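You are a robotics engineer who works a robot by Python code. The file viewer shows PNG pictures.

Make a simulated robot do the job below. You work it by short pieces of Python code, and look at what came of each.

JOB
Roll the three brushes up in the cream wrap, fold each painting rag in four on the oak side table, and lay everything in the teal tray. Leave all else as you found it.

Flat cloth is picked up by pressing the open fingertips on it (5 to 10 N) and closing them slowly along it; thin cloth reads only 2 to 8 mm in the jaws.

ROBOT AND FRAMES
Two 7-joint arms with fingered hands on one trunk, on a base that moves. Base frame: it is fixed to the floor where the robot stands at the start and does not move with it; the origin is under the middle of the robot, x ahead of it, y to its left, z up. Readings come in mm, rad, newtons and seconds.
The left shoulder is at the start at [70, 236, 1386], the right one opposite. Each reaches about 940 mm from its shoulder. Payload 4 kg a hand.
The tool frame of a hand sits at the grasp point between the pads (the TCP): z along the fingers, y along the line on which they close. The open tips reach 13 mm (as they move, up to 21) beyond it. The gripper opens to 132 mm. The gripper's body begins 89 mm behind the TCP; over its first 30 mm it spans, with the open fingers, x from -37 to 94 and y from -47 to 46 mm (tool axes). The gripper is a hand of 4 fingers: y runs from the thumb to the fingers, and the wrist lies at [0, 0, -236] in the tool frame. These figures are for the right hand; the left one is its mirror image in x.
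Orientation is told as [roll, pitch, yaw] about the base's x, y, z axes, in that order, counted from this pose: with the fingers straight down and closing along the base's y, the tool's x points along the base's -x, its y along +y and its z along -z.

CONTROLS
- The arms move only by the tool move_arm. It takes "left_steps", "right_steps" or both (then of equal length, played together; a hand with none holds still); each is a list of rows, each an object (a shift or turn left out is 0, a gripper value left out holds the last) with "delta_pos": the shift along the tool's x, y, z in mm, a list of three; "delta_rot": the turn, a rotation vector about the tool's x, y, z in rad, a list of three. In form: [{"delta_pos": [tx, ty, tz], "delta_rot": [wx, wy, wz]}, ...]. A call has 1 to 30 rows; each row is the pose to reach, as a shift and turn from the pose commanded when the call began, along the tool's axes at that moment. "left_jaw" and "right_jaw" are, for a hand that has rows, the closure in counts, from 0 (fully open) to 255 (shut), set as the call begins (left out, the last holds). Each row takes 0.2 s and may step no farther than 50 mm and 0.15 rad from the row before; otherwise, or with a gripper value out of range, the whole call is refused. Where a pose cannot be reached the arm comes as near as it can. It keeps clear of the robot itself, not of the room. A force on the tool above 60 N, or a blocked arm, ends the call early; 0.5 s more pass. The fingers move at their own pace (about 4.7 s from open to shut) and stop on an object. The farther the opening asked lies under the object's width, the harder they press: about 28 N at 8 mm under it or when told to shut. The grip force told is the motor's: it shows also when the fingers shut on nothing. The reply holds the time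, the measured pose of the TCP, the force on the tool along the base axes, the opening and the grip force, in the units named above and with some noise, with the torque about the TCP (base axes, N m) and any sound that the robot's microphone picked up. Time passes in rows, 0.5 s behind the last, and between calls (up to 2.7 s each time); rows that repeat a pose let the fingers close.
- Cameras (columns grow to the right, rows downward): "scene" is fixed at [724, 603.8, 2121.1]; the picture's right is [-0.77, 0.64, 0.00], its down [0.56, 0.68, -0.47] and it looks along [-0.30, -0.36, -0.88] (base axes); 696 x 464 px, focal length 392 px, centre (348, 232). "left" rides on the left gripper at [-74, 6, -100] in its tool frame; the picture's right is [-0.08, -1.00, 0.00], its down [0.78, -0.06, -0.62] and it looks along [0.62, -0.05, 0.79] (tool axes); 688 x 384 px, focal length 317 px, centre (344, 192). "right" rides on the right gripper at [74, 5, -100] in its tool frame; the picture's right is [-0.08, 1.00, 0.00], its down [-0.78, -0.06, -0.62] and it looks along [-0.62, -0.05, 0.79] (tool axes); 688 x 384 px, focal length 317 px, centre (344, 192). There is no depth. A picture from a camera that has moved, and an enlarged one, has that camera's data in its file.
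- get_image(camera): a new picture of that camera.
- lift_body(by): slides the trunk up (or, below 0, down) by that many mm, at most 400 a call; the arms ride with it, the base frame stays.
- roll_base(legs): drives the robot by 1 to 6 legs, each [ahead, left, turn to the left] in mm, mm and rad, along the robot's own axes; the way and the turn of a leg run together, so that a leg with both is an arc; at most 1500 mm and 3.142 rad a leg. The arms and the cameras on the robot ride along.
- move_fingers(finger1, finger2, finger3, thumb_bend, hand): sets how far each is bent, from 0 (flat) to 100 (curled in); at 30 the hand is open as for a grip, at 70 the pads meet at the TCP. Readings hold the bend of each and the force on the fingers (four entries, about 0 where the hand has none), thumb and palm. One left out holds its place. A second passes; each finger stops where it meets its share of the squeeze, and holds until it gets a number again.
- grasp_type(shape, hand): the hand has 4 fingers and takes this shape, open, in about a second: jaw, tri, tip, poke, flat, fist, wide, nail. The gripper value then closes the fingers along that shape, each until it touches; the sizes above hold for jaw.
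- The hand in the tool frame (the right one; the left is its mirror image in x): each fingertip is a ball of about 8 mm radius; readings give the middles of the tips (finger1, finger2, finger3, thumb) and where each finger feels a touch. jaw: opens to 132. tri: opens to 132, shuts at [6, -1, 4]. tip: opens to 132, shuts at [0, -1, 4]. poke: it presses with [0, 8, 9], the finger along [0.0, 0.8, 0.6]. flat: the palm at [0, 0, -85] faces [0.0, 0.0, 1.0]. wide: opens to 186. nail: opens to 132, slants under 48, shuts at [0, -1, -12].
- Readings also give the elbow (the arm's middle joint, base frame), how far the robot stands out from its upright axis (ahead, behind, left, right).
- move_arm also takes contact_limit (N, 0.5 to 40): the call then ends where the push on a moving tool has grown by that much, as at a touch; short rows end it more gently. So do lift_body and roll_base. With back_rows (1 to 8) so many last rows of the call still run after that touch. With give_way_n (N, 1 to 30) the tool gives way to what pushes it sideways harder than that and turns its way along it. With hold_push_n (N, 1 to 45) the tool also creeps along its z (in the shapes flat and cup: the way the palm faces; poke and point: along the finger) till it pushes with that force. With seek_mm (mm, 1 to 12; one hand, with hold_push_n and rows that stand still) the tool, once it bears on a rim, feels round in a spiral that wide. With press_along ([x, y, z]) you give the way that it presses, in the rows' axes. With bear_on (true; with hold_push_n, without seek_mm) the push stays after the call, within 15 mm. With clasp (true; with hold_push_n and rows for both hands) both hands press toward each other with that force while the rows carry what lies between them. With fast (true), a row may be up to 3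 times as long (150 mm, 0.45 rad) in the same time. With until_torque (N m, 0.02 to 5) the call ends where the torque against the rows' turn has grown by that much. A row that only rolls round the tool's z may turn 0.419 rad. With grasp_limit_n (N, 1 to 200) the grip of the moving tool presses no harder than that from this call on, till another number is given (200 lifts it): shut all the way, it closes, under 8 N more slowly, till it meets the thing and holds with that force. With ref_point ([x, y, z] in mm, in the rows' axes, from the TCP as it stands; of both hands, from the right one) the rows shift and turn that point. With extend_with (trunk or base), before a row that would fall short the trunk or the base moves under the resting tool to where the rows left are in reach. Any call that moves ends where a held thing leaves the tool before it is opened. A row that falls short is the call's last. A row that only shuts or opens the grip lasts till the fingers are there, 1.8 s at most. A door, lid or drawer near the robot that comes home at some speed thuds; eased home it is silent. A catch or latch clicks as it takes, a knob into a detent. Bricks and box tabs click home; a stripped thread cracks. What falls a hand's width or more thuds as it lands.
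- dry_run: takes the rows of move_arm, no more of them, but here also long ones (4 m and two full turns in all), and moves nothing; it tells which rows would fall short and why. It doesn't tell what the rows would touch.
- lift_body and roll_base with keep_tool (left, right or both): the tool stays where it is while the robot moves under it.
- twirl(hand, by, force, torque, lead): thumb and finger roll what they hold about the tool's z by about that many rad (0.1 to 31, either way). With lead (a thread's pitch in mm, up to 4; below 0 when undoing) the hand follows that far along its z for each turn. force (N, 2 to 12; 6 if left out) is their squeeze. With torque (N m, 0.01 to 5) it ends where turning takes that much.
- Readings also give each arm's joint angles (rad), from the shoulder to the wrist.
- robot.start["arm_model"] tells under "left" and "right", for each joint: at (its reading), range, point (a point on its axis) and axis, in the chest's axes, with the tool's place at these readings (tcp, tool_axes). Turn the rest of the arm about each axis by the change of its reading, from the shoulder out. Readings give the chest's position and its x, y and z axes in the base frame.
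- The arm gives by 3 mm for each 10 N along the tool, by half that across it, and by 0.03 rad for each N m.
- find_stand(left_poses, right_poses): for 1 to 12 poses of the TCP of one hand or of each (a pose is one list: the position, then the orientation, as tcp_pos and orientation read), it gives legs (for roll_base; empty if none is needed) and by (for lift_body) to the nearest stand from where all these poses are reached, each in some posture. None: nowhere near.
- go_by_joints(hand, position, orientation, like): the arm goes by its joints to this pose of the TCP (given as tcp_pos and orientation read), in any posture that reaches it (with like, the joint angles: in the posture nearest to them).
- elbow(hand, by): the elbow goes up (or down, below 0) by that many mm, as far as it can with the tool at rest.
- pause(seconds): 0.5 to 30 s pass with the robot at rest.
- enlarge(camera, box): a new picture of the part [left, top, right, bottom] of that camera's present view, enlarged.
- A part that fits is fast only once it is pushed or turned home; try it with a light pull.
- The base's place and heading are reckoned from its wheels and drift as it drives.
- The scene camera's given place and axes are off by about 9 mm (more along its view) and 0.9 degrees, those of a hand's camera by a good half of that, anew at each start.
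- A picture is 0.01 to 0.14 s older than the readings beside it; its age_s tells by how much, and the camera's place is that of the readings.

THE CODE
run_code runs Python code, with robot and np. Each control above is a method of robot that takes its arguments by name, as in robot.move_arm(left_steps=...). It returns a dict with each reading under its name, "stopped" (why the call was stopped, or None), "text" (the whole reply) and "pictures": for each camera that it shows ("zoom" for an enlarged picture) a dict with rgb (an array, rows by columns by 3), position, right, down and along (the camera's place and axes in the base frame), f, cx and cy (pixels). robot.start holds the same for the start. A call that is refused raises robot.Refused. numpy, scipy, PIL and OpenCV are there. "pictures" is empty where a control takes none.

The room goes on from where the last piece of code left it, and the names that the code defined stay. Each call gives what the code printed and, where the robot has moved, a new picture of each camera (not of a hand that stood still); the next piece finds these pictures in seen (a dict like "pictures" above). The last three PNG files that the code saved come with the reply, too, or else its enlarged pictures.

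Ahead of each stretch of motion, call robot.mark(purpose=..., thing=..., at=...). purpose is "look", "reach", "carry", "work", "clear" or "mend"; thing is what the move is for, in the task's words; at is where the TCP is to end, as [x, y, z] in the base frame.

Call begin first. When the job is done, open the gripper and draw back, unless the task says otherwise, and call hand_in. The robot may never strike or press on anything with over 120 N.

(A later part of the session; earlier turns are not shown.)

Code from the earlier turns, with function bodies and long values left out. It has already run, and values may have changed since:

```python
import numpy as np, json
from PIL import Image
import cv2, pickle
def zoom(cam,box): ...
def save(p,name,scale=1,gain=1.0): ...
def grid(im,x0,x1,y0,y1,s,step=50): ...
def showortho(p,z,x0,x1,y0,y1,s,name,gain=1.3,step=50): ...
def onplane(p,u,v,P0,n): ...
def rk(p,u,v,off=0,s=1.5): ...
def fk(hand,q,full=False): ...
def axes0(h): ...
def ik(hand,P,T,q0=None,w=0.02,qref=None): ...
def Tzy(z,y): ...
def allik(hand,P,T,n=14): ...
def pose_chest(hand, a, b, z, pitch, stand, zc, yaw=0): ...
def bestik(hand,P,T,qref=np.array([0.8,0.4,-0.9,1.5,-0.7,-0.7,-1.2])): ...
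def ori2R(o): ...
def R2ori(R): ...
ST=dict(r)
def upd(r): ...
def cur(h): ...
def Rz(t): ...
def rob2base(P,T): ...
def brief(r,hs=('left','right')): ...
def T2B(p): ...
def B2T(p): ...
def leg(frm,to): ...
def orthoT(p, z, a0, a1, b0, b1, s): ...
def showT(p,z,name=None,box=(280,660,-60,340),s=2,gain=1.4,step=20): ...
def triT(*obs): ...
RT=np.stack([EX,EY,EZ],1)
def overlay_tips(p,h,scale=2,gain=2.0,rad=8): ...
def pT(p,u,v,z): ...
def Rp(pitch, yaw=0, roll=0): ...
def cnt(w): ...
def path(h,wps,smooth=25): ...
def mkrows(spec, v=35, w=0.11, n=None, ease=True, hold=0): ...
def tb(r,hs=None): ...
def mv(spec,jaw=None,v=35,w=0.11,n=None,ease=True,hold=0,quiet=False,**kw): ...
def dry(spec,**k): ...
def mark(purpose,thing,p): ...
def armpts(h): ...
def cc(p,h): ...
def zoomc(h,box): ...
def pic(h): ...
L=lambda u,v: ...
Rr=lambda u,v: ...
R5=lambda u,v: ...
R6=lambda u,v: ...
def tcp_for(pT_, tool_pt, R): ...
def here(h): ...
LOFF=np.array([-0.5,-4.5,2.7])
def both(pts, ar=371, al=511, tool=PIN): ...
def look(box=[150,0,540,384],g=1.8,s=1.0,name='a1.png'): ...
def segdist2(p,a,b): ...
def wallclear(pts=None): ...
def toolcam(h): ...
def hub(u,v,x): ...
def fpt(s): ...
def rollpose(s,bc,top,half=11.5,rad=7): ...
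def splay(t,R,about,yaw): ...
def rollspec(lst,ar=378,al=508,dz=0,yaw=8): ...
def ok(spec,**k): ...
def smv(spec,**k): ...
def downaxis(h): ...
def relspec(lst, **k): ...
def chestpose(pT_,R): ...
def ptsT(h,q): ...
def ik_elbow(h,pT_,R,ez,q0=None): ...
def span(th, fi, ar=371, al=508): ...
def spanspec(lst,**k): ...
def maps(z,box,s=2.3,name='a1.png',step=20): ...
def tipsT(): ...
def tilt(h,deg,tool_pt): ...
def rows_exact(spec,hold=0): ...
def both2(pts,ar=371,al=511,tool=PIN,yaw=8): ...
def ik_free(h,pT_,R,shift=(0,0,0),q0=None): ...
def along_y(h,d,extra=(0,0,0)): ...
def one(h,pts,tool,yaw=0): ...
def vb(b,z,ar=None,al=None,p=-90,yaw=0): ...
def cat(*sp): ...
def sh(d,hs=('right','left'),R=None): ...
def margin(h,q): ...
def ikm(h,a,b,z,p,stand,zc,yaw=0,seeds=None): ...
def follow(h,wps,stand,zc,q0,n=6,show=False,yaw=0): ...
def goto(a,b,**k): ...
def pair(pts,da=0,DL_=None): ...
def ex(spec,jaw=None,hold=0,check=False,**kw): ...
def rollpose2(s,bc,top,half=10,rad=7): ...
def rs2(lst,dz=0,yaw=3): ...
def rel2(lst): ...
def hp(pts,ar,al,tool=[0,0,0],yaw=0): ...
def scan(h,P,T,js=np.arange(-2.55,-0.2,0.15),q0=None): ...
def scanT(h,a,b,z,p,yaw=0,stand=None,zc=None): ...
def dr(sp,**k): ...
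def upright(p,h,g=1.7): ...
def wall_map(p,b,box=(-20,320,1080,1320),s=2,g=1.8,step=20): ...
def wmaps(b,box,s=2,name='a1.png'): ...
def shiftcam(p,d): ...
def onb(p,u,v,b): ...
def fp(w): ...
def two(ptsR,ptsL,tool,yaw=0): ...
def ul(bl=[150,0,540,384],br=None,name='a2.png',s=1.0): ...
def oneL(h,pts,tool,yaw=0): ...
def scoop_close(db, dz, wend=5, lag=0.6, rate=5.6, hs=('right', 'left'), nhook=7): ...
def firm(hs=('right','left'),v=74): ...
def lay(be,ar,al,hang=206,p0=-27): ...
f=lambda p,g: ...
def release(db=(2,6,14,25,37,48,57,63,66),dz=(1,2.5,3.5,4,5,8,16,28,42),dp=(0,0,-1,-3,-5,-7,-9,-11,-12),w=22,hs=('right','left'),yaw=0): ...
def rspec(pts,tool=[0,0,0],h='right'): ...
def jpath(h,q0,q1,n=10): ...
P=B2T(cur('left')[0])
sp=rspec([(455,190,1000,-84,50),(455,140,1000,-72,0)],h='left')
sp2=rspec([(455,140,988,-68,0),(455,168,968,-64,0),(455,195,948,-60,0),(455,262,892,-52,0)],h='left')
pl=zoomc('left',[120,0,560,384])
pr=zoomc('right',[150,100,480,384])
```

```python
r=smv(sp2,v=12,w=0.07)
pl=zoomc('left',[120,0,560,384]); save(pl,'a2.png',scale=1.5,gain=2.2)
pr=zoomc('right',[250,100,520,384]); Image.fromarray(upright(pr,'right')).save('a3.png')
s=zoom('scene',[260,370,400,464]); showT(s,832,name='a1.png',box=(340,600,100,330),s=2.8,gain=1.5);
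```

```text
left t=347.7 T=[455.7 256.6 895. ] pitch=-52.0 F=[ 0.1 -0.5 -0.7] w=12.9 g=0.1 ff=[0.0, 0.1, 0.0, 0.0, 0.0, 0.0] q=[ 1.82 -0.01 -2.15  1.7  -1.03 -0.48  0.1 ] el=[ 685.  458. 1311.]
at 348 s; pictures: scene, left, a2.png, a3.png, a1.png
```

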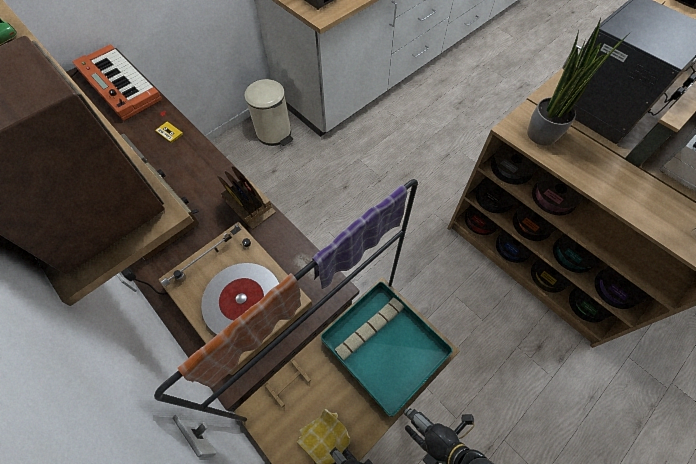

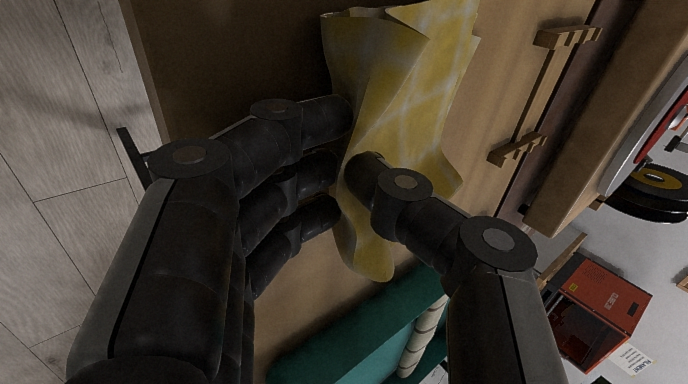

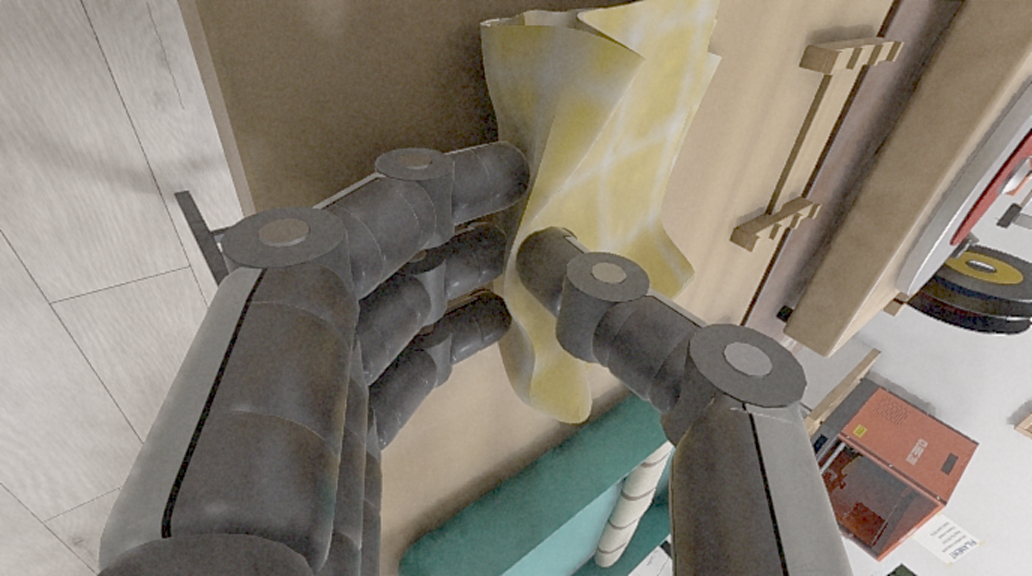

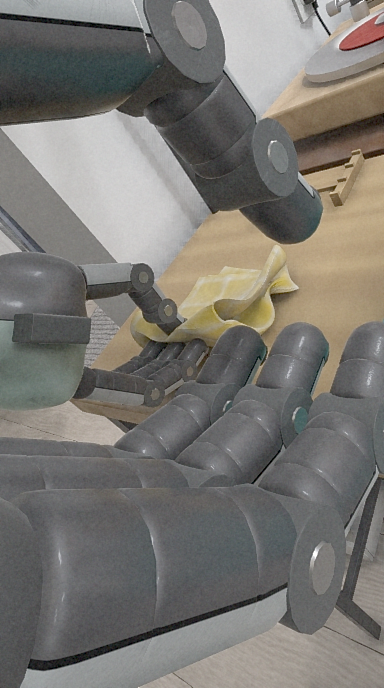

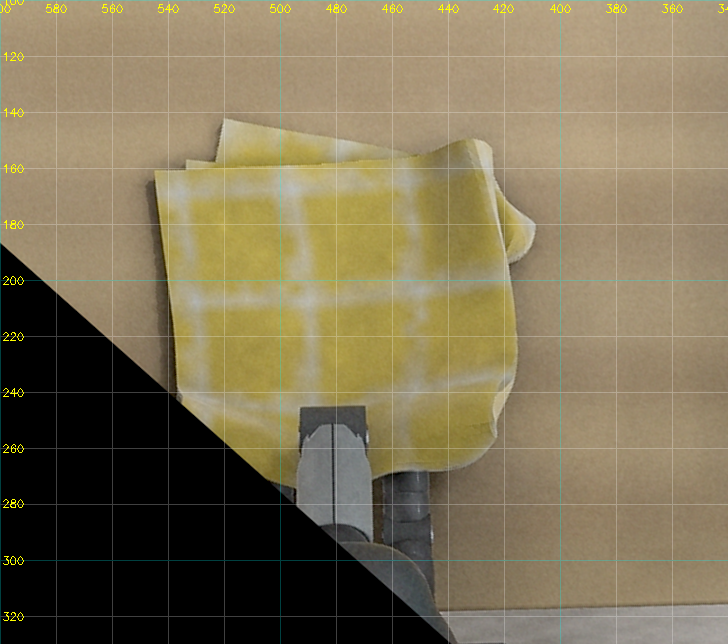

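```python
r=smv(rspec([(455,287,889,-50,0)],h='left'),v=8)
mark('clear','yellow rag',[455,340,925])
r=release(db=(2,6,14,24,34,43,49,52),dz=(1,2.5,3,3,4,8,18,30),dp=(0,0,-1,-2,-3,-4,-5,-5),w=24,hs=('left',))
pl=zoomc('left',[120,0,560,384]); save(pl,'a2.png',scale=1.5,gain=2.2)
pr=zoomc('right',[250,100,520,384]); Image.fromarray(upright(pr,'right')).save('a3.png')
s=zoom('scene',[260,370,400,464]); showT(s,834,name='a1.png',box=(340,600,100,330),s=2.8,gain=1.5);
```

```text
left t=349.0 T=[454.  283.1 891.4] pitch=-50.0 F=[ 0.2 -0.6 -0.7] w=12.9 g=0.1 ff=[0.0, 0.1, 0.0, 0.0, 0.1, 0.0] q=[ 1.82 -0.03 -2.16  1.79 -1.07 -0.56  0.21] el=[ 678.  460. 1312.]
left t=351.1 T=[455.  334.9 921.9] pitch=-55.1 F=[-0.2 -0.3 -0.7] w=24.8 g=0.2 ff=[0.0, 0.0, 0.0, 0.0, 0.0, 0.1] q=[ 1.89  0.   -2.05  1.94 -1.2  -0.46  0.33] el=[ 688.  464. 1337.]
at 351 s; pictures: scene, left, a2.png, a3.png, a1.png
```

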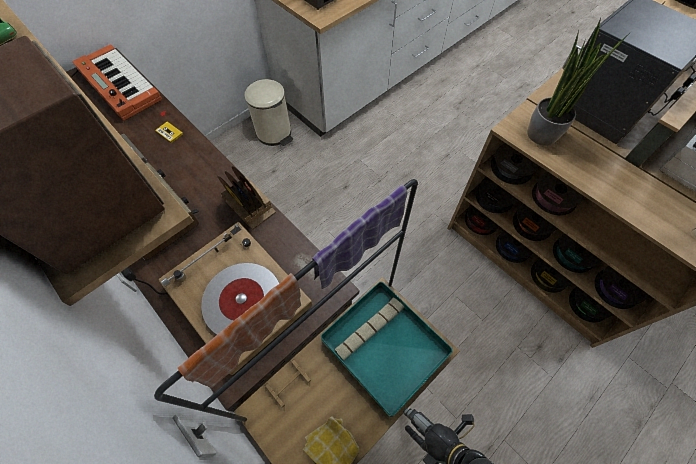

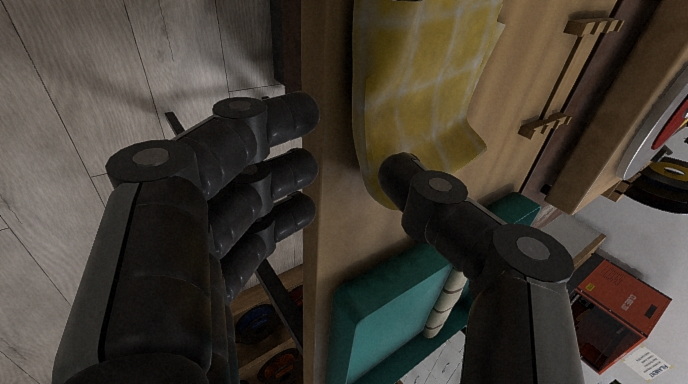

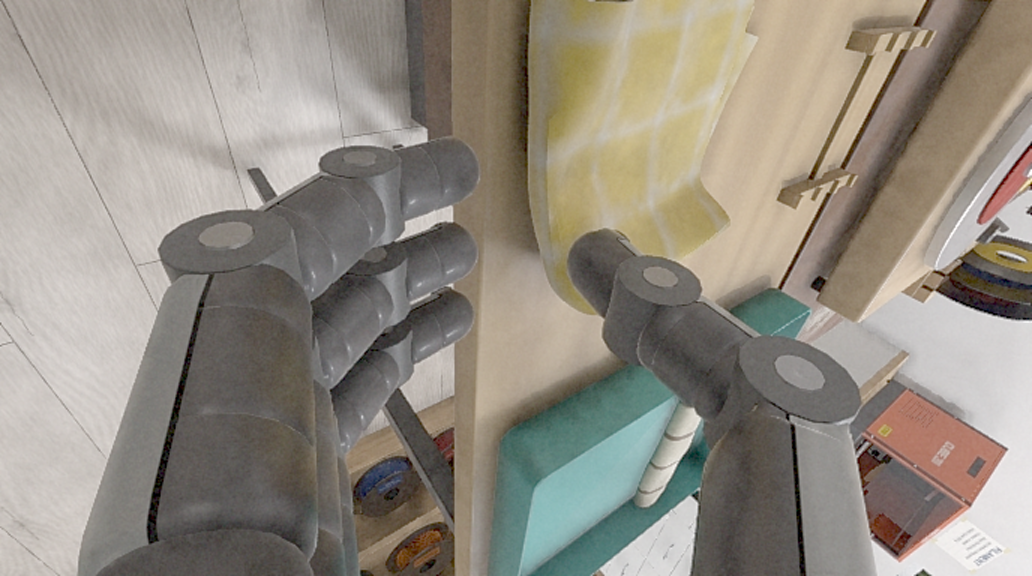

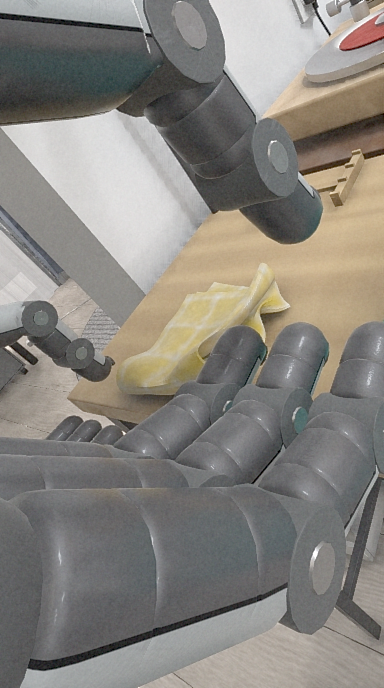

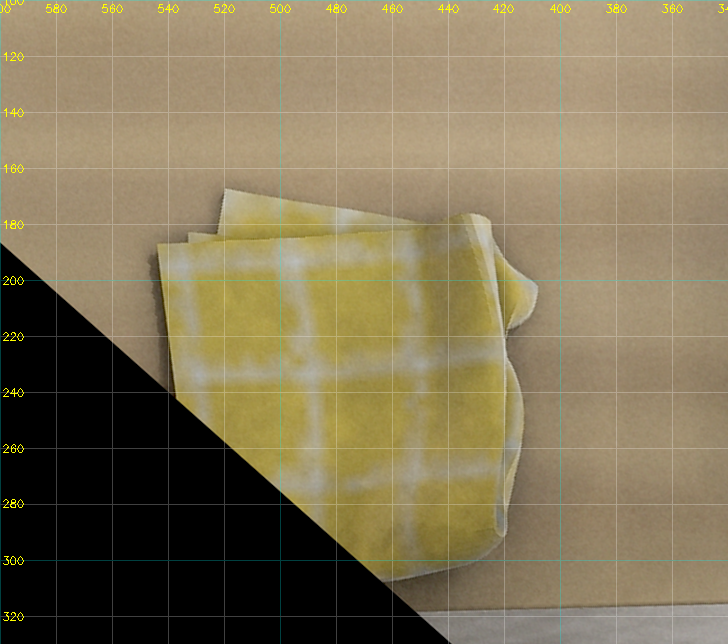

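```python
pl=pic('left'); pr=pic('right'); plr=shiftcam(pl,-LOFF)
zr=zoomc('right',[340,130,480,310]); im=upright(zr,'right'); Image.fromarray(cv2.resize(im,None,fx=1.6,fy=1.6,interpolation=cv2.INTER_CUBIC)).save('a3.png'); print(zr['rgb'].shape)
zr2=zoomc('right',[300,120,480,320]); save(zr2,'a2.png',scale=1.5,gain=1.6)
save(pr,'a1.png',scale=2,gain=1.6)
```

```text
(384, 688, 3)
at 351 s; pictures: a3.png, a2.png, a1.png
```

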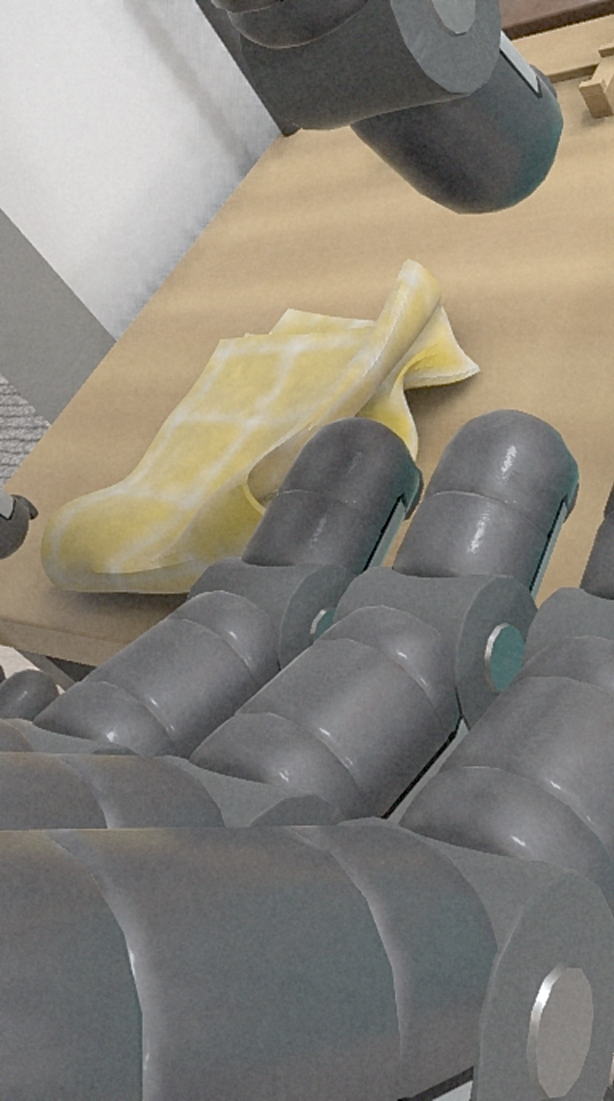

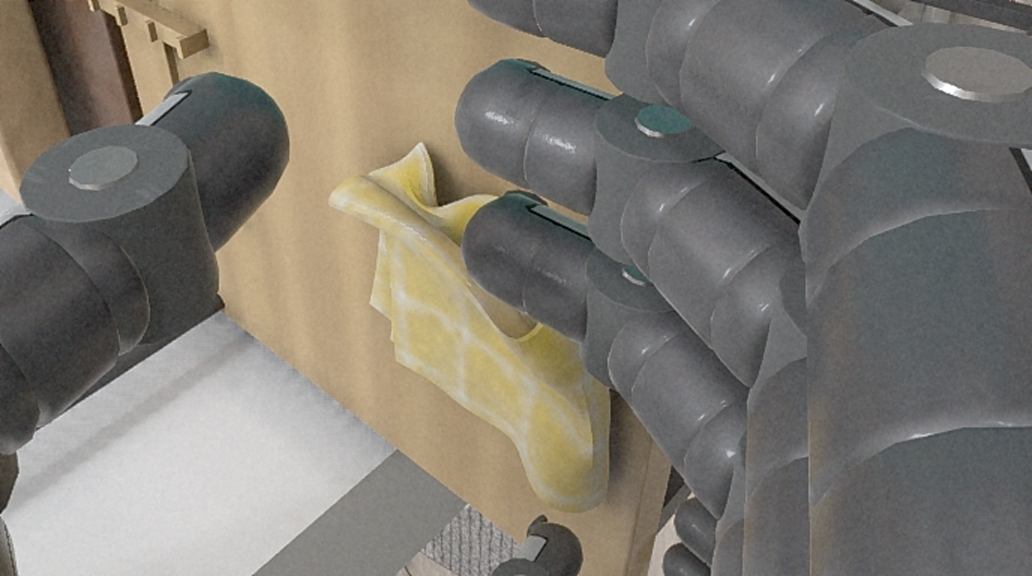

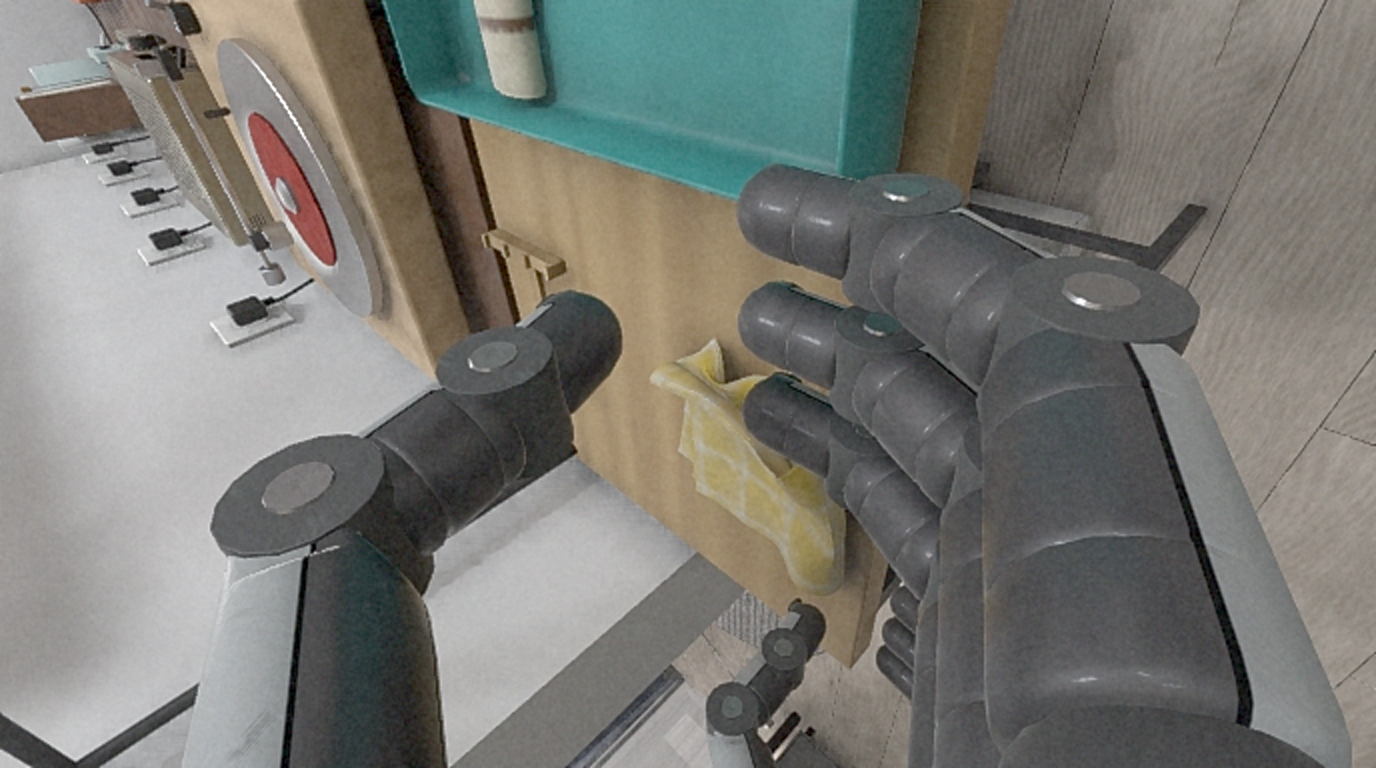

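```python
print('puffy corner',triT((plr,486,149),(pr,325.5,189)))
print('far-left top corner',triT((plr,505,0),(pr,348,246)))
print('bottom corner',triT((plr,504,24),(pr,340,225)))
for z in(864,872,880): print(z,'crease',pT(plr,354,30,z),pT(plr,355,130,z),pT(plr,372,195,z))
print('rim',pT(plr,303,50,861),pT(plr,316,300,861))
```

```text
puffy corner (array([409.6, 176.5, 890.5]), [1.2, 1.2])
far-left top corner (array([509.2, 189.7, 874.2]), [3.2, 3.2])
bottom corner (array([493.2, 165.2, 864.1]), [2.6, 2.6])
864 crease [495.6 299.3 864. ] [440.2 291.7 864. ] [380.4 268.1 864. ]
872 crease [497.5 305.4 872. ] [445.4 298.2 872. ] [389.2 276.  872. ]
880 crease [499.5 311.5 880. ] [450.7 304.8 880. ] [398. 284. 880.]
rim [487.7 325.7 861. ] [274.  312.4 861. ]
at 351 s; pictures: none, as the robot has not moved
```

```python
Image.fromarray(np.hstack([showT(pl,861,box=(340,560,150,350),s=3,gain=2.3,step=10),showT(pl,873,box=(340,560,150,350),s=3,gain=2.3,step=10)])).save('a1.png')
print(B2T(pl['position']))
```

```text
[ 527.88  397.69 1001.49]
at 351 s; pictures: a1.png
```

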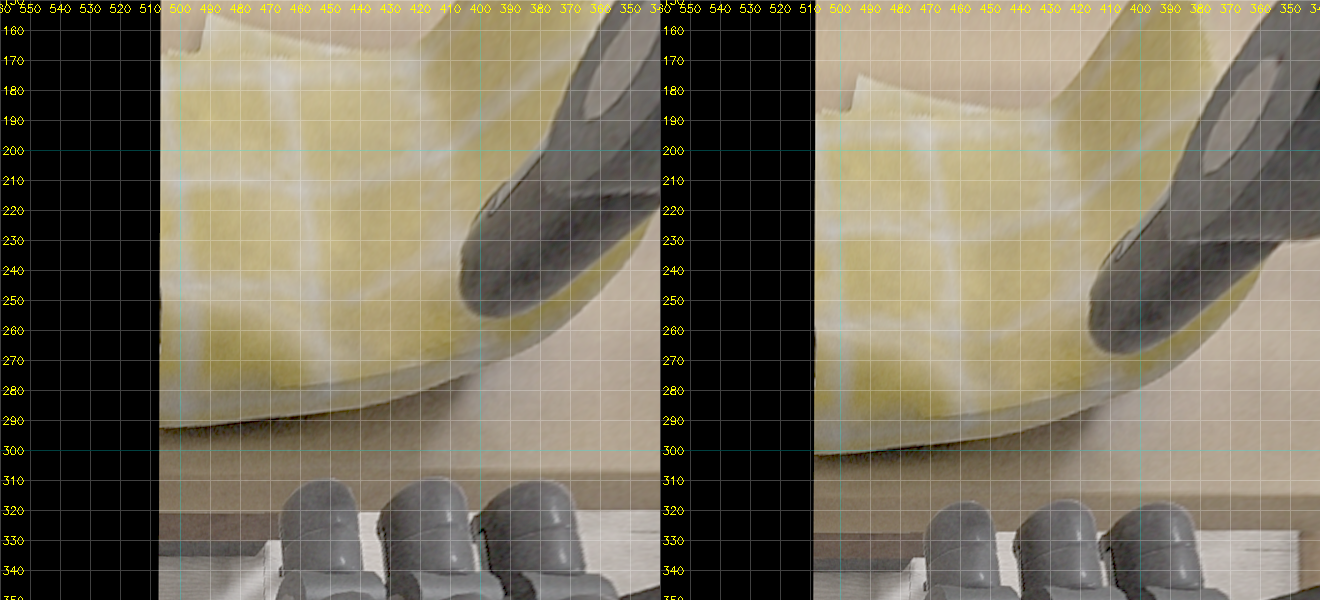

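```python
def tp(w): return [0,-(w/2+9),3.5]
def lraw(pts,tool,h='left'):   # poses in that arm's own frame
    return {h:[(tcp_for([a,b,z],tool,Rp(p)),Rp(p)) for a,b,z,p in pts]}
W=64
app=lraw([(457,300,925,-52),(457,266,910,-49),(457,262,898,-48)],tp(W))
dn=lraw([(457,262,872,-48)],tp(W))
dg=lraw([(457,282,878,-43),(457,302,878,-38)],tp(W))
print(dr(cat(app,dn,dg),v=20))
mark('reach','yellow rag',list(app['left'][-1][0]))
r=smv(app,v=10,jaw={'left':W}); print(tipsT())
r=mv(dn,v=5,contact_limit=2.5); print(tipsT())
pl=zoomc('left',[120,0,560,384]); save(pl,'a2.png',scale=1.5,gain=2.2)
```

```text
every row is in reach
left t=353.3 T=[456.6 295.2 872. ] pitch=-48.0 F=[ 0.1 -0.5 -0.1] w=63.6 g=0.0 ff=[0.0, 0.0, 0.0, 0.0, 0.0, 0.1] q=[ 1.78 -0.06 -2.19  1.81 -1.1  -0.65  0.29] el=[ 667.  458. 1296.]
left [array([479.5, 321.8, 842.1]), array([456.1, 321.5, 841.2]), array([434.2, 320.7, 842.5]), array([456.6, 261. , 896.8])] tq [ 0.07  0.02 -0.02]
right [array([237.6, 339.5, 983.1]), array([260.8, 339.6, 983.5]), array([283.5, 339.8, 983.9]), array([ 260.5,  311.7, 1012.9])] tq [-0.   -0.06  0.08]
None
left t=355.2 T=[457.1 294.6 848.8] pitch=-47.9 F=[-0.4 -0.2  1. ] w=64.4 g=0.0 ff=[0.1, 0.1, 0.0, 0.0, 0.1, 0.0] q=[ 1.73 -0.08 -2.22  1.77 -1.06 -0.68  0.26] el=[ 664.  455. 1278.]
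left [array([479.9, 321.1, 818.9]), array([456.5, 320.8, 818. ]), array([434.6, 320. , 819.2]), array([457.1, 260.4, 873.6])] tq [-0.04  0.   -0.04]
right [array([237.6, 339.6, 983.2]), array([260.8, 339.7, 983.6]), array([283.5, 339.9, 984. ]), array([ 260.5,  311.8, 1013. ])] tq [-0.02 -0.06  0.08]
None
at 355 s; pictures: scene, left, a2.png
```

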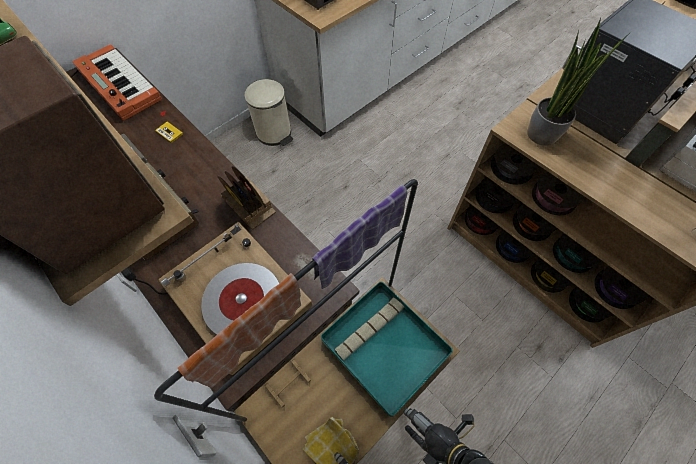

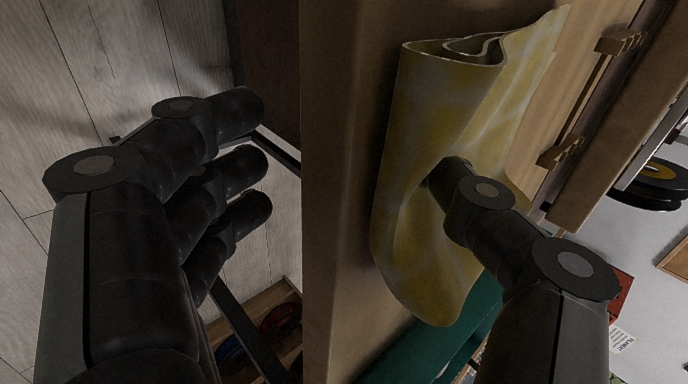

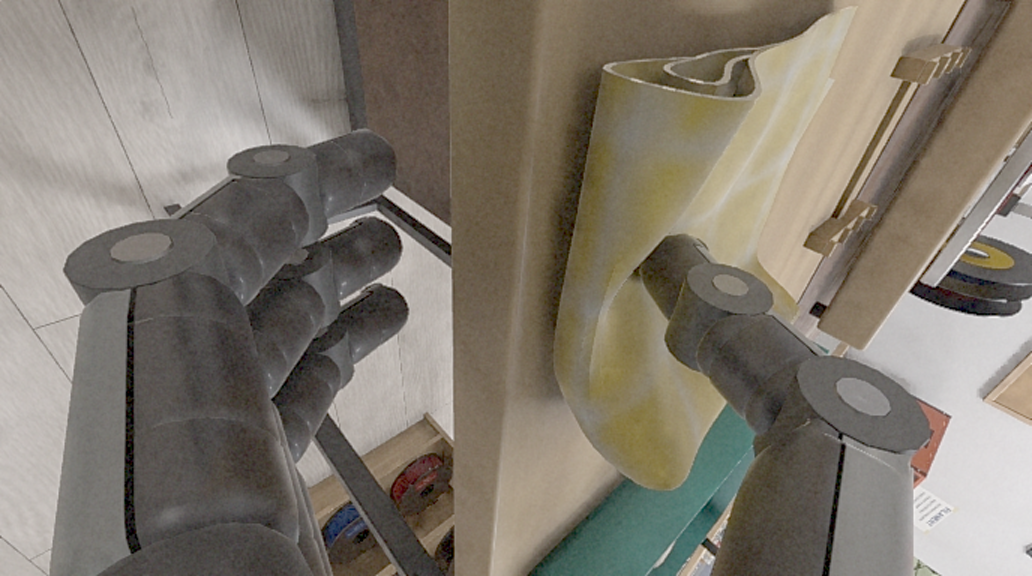

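```python
mark('work','yellow rag',[457,328,843])
def thumbT(h='left'):
    P,R=cur(h); return B2T(P+R@np.array(tp(ST[h+'_width'])))
t0=thumbT(); print(t0)
us=np.array([0,0.05,0.17,0.33,0.5,0.67,0.83,0.95,1])
sp=lraw([(457,t0[1]+(302-t0[1])*u,t0[2],-48+10*u) for u in us],tp(W))
r=ex(sp,hold_push_n=2.5,press_along=downaxis('left'),check=True); print(tipsT())
pl=zoomc('left',[120,0,560,384]); save(pl,'a2.png',scale=1.5,gain=2.2)
s=zoom('scene',[260,370,400,464]); showT(s,834,name='a1.png',box=(340,600,100,330),s=2.8,gain=1.5);
```

```text
[457.17 261.69 873.83]
left t=357.3 T=[456.7 329.2 842.4] pitch=-38.1 F=[ 0.  -1.6  2.8] w=64.4 g=0.0 ff=[0.0, 0.0, 0.0, 0.1, 0.0, 0.1] q=[ 1.64 -0.19 -2.28  1.83 -1.32 -0.93  0.61] el=[ 626.  461. 1245.]
left [array([479.7, 350. , 808.3]), array([456.3, 349.8, 807.6]), array([434.4, 349.5, 809. ]), array([456.5, 299.8, 872.7])] tq [-0.02 -0.01  0.  ]
right [array([237.6, 339.6, 983.1]), array([260.8, 339.7, 983.5]), array([283.5, 339.9, 983.9]), array([ 260.5,  311.8, 1012.9])] tq [-0.02 -0.08  0.1 ]
None
at 357 s; pictures: scene, left, a2.png, a1.png
```

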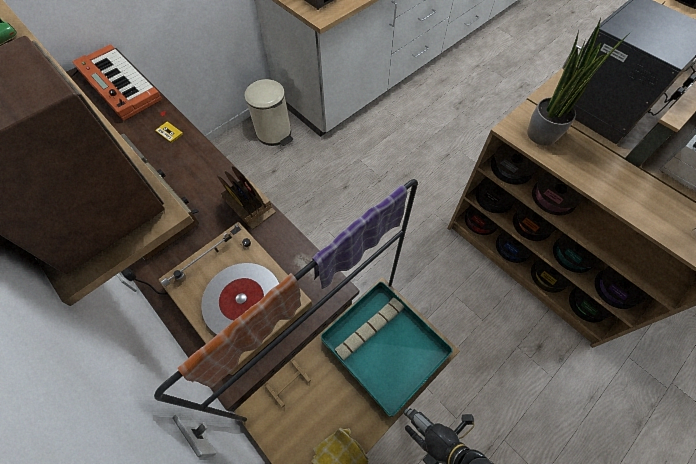

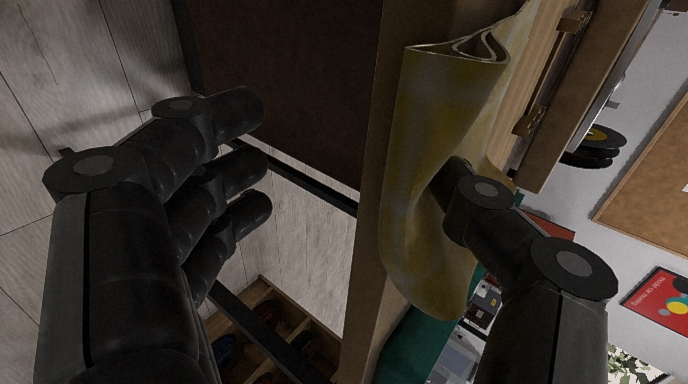

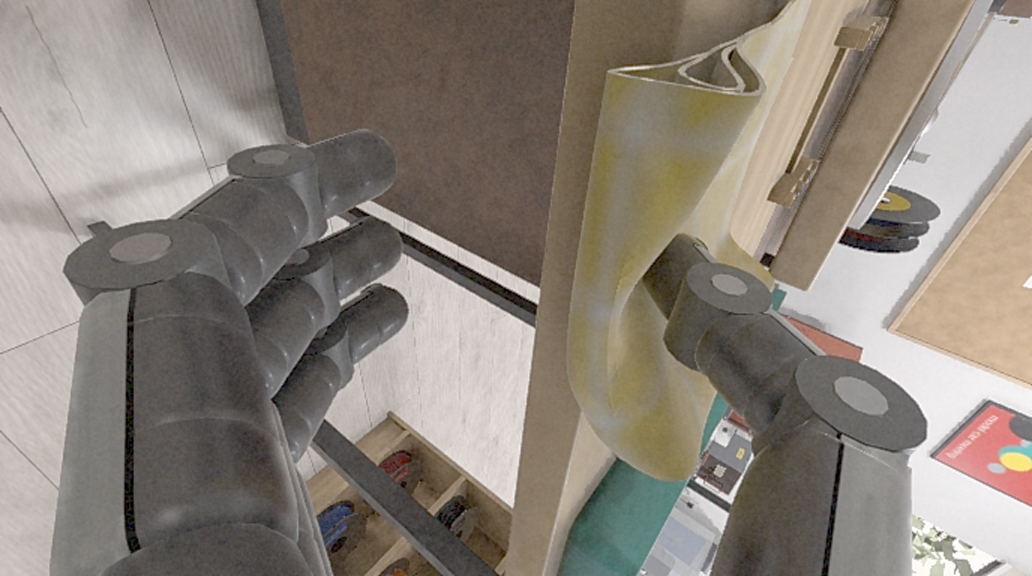

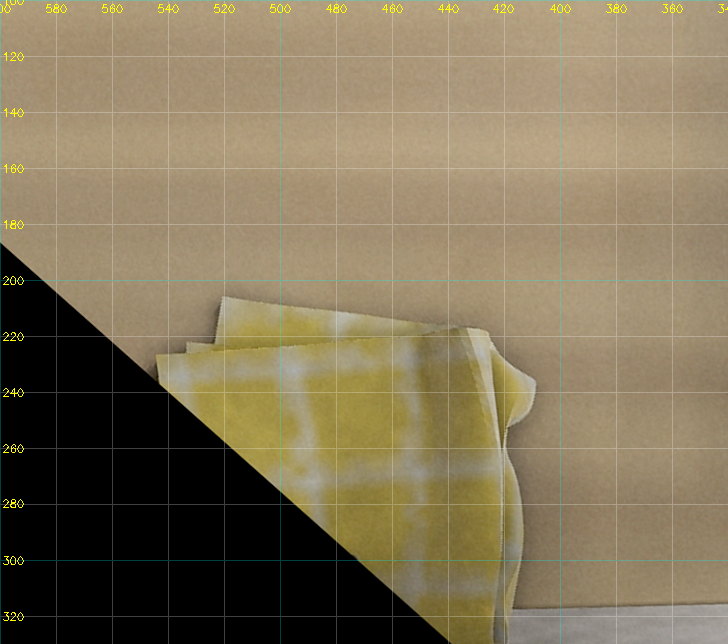

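```python
def edge_close(h='left',db=7,dz=7,wend=3,lag=0.4,rate=5.6):
    P,R=cur(h); w0=ST[h+'_width']; y=RT.T@R[:,1]; N=int(np.ceil((w0-wend)/rate+lag))+1; rows=[]
    for i in range(1,N+1):
        dw=np.clip((i-lag)*rate,0,w0-wend)
        rows.append((B2T(P)-y*dw/2+np.array([0,db*min(1,i/(N-3)),dz*min(1,i/2)]),R))
    return ex({h:rows},jaw={h:wend},grasp_limit_n=10,check=True)
r=edge_close(); print(tipsT())
pl=zoomc('left',[120,0,560,384]); save(pl,'a2.png',scale=1.5,gain=2.2)
```

```text
left t=360.4 T=[456.3 317.5 872.9] pitch=-38.3 F=[-0.  -0.5 -0.6] w=28.5 g=0.0 ff=[0.0, 0.1, 0.0, 0.0, 0.0, 0.0] q=[ 1.71 -0.15 -2.22  1.87 -1.32 -0.88  0.56] el=[ 638.  459. 1270.]
left [array([479.4, 318.9, 862.8]), array([456.3, 319.1, 861.1]), array([433.6, 318.5, 862.9]), array([456.3, 290.7, 898.8])] tq [ 0.01  0.01 -0.01]
right [array([237.6, 339.5, 983.1]), array([260.8, 339.6, 983.5]), array([283.5, 339.8, 983.9]), array([ 260.5,  311.7, 1012.9])] tq [-0.01 -0.08  0.1 ]
None
at 361 s; pictures: scene, left, a2.png
```

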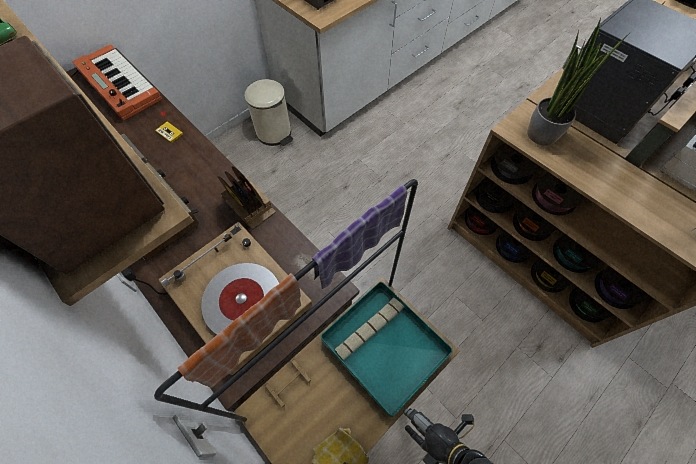

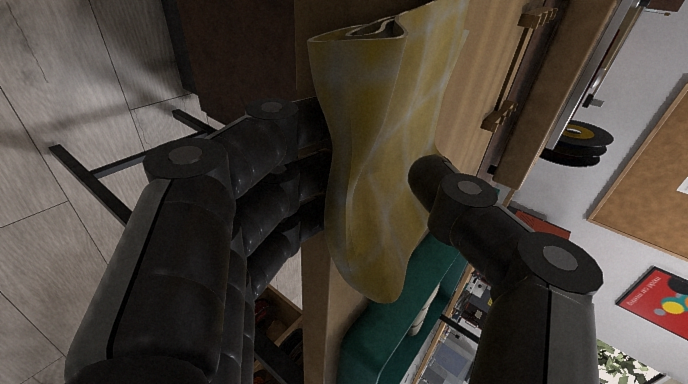

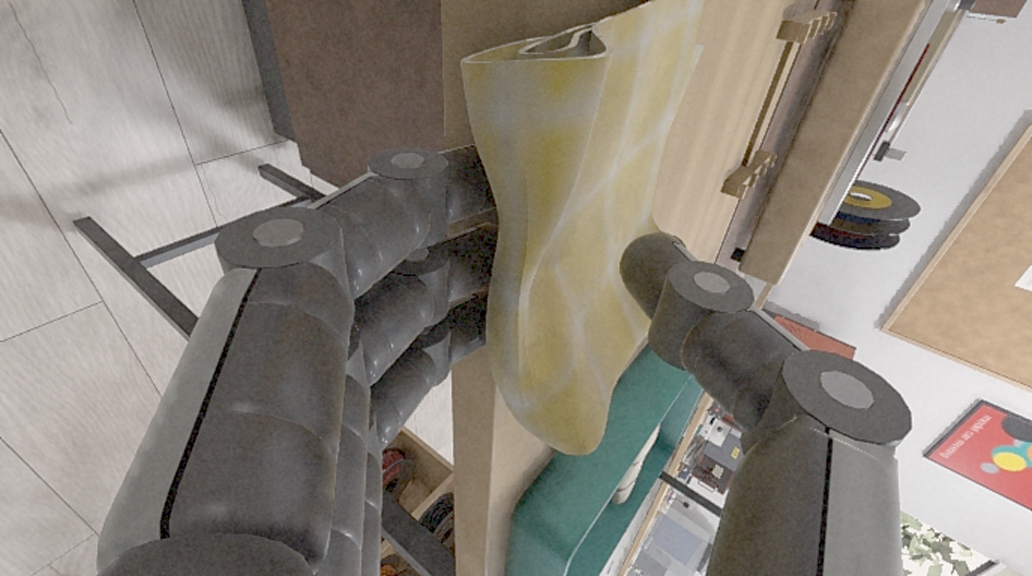

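```python
print(ST['left_bend'])
firm(('left',)); print(tipsT())
pl=zoomc('left',[120,0,560,384]); save(pl,'a2.png',scale=1.5,gain=2.2)
```

```text
[69.0, 69.0, 69.0, 53.0]
left t=362.7 T=[456.3 317.5 873. ] pitch=-38.3 F=[ 0.2 -0.7 -0.2] w=15.2 g=0.1 ff=[0.0, 0.0, 0.0, 0.0, 0.1, 0.0] q=[ 1.71 -0.15 -2.22  1.87 -1.32 -0.88  0.56] el=[ 638.  459. 1270.]
[[69.0, 69.0, 69.0, 69.0]]
left [array([479.3, 320.2, 862.3]), array([456.4, 318.9, 862.9]), array([433.6, 318.5, 863. ]), array([456.1, 308. , 878. ])] tq [-0.04  0.02 -0.04]
right [array([237.6, 339.5, 983.1]), array([260.8, 339.6, 983.5]), array([283.5, 339.8, 983.9]), array([ 260.5,  311.7, 1012.9])] tq [-0.03 -0.09  0.1 ]
None
at 363 s; pictures: scene, left, a2.png
```

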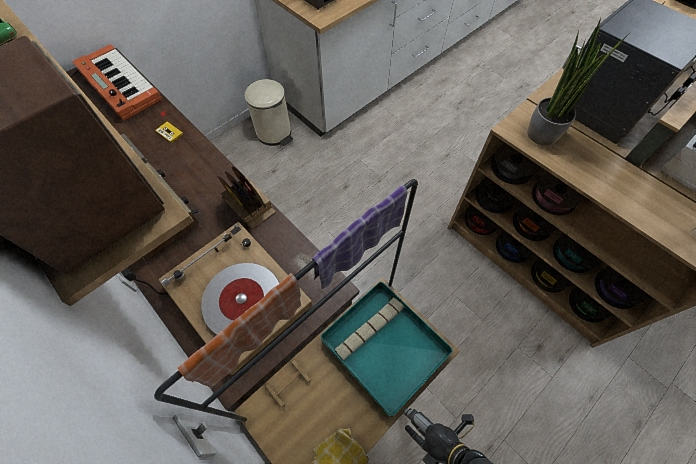

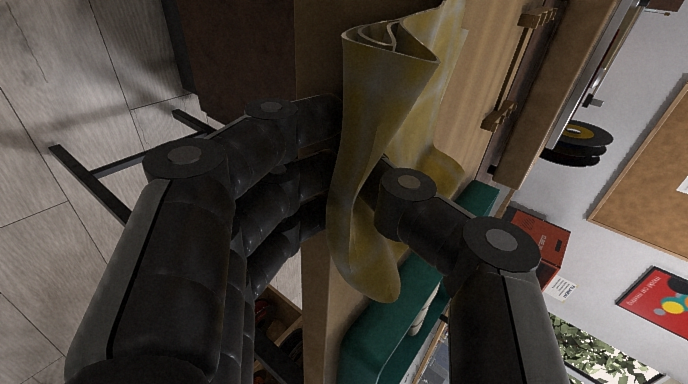

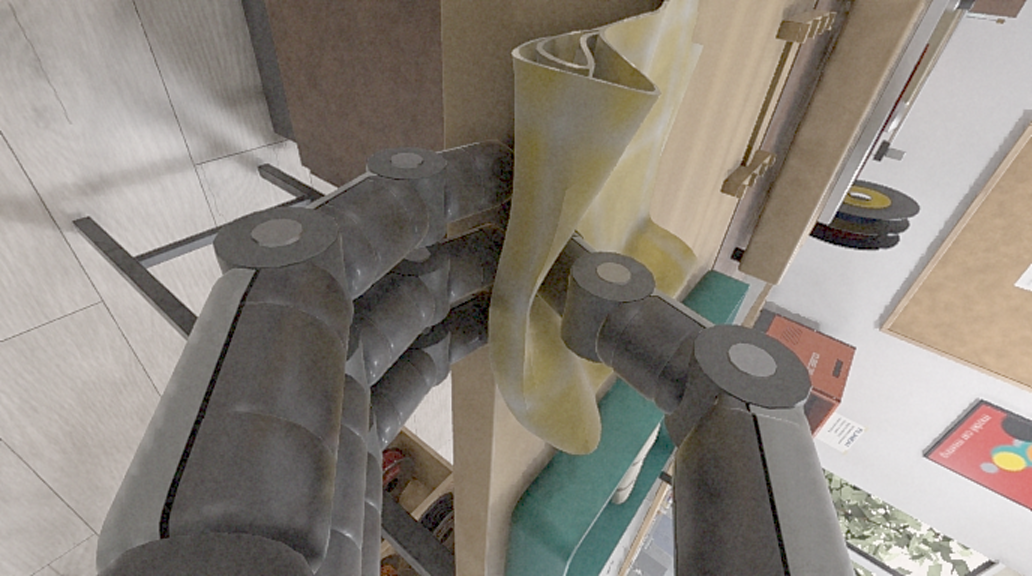

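```python
mark('reach','cream wrap with the brushes',[150,118,905])
sp=rspec([(225,270,975,-48,0),(170,180,935,-53,0),(150,135,905,-55,0)],tool=fp(22))
sp.update(lraw([(456,310,905,-42),(456,275,975,-50),(456,245,1030,-55)],[0,0,0]))
print(dr(cat(sp,{'left':[sp['left'][-1]]*2,'right':rspec([(150,118,875,-55,0),(150,52,875,-55,0)],tool=fp(22))['right']}),v=25))
r=smv(sp,v=16)
pr=pic('right'); showT(pr,872,name='a1.png',box=(20,320,-40,180),s=3,gain=1.6,step=10)
pl=zoomc('left',[120,0,560,384]); save(pl,'a2.png',scale=1.5,gain=2.2)
```

```text
every row is in reach
right t=367.3 T=[150.7 122.3 920.1] pitch=-54.8 F=[-0.6 -0.2  0.4] w=22.6 g=0.0 ff=[0.0, 0.0, 0.0, 0.0, 0.0, 0.1] q=[ 0.59  0.08  0.34  1.5  -0.82 -1.47 -2.64] el=[202. 567. 972.]
left t=367.3 T=[ 456.7  246.  1030. ] pitch=-54.7 F=[ 0.2 -0.3 -0.7] w=15.2 g=0.1 ff=[0.1, 0.0, 0.0, 0.1, 0.0, 0.0] q=[ 2.    0.1  -1.91  1.72 -1.22 -0.24  0.01] el=[ 720.  479. 1377.]
at 367 s; pictures: scene, right, left, a1.png, a2.png
```

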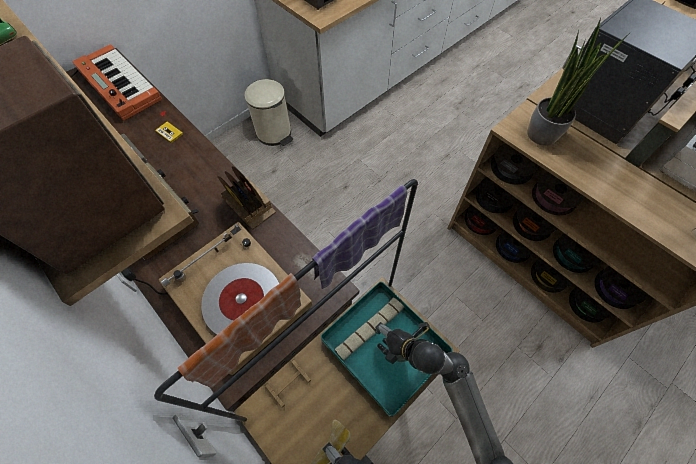

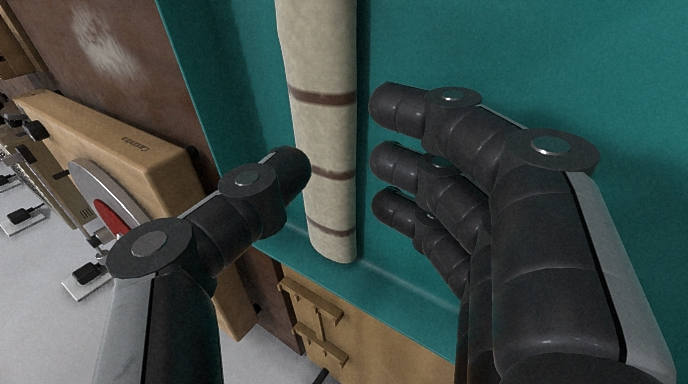

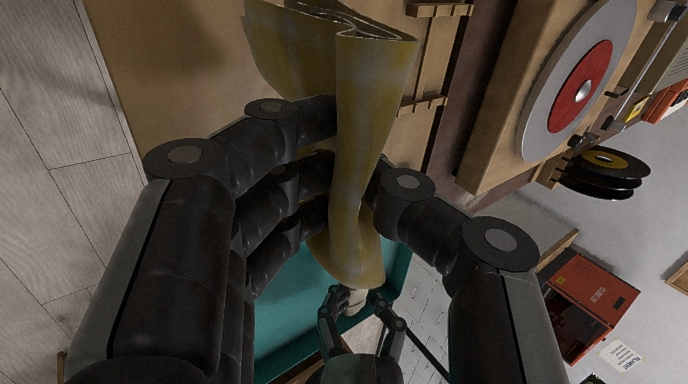

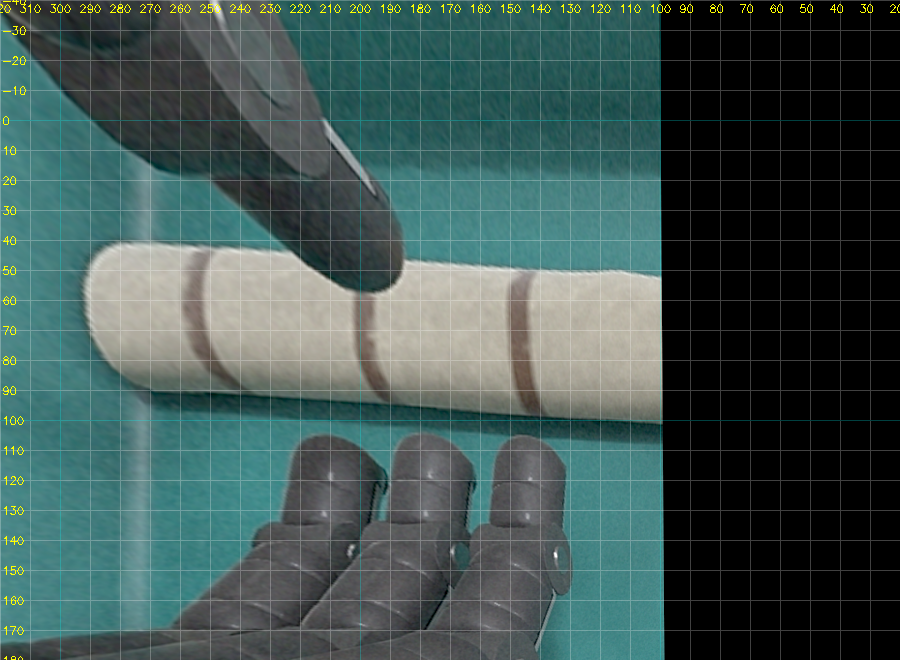

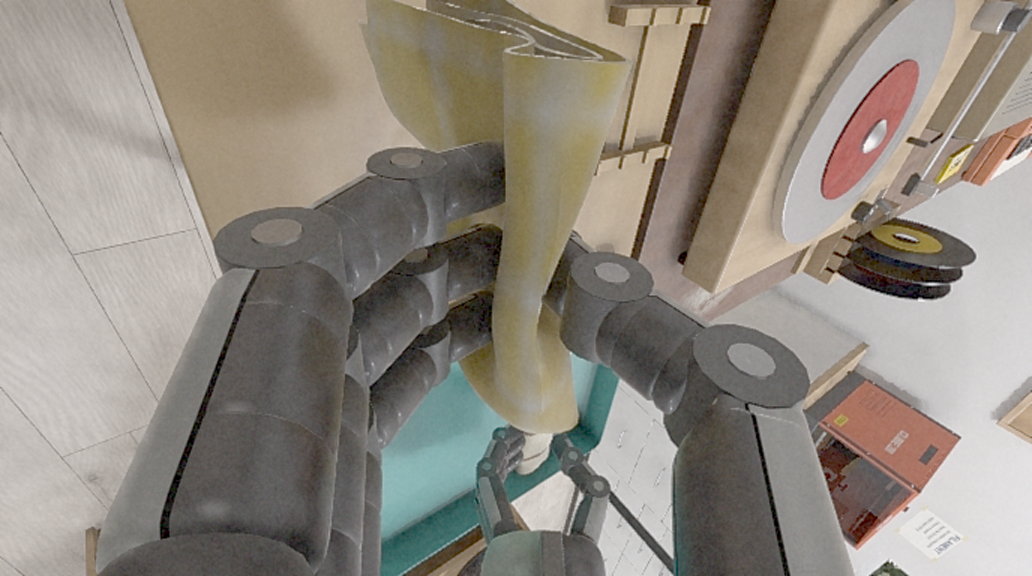

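```python
mark('work','cream wrap with the brushes',[146,32,890])
r=smv(rspec([(147,120,884,-55,0),(146,112,876,-55,0),(146,70,876,-55,0),(146,45,876,-55,0)],tool=fp(22)),v=6,contact_limit=2.5)
pr=pic('right'); showT(pr,872,name='a1.png',box=(20,320,-40,180),s=3,gain=1.6,step=10)
s=zoom('scene',[305,270,465,425]); showT(s,835,name='a2.png',box=(-20,340,-60,320),s=2.2,gain=1.5);
```

```text
right t=372.2 T=[145.4  31.8 890.6] pitch=-55.3 F=[-0.2  0.9  0.7] w=22.6 g=0.0 ff=[0.0, 0.0, 0.1, 0.0, 0.0, 0.0] q=[ 0.83  0.28 -0.02  0.99 -0.65 -1.13 -2.56] el=[ 145.  515. 1040.]
at 373 s; pictures: scene, right, a1.png, a2.png
```

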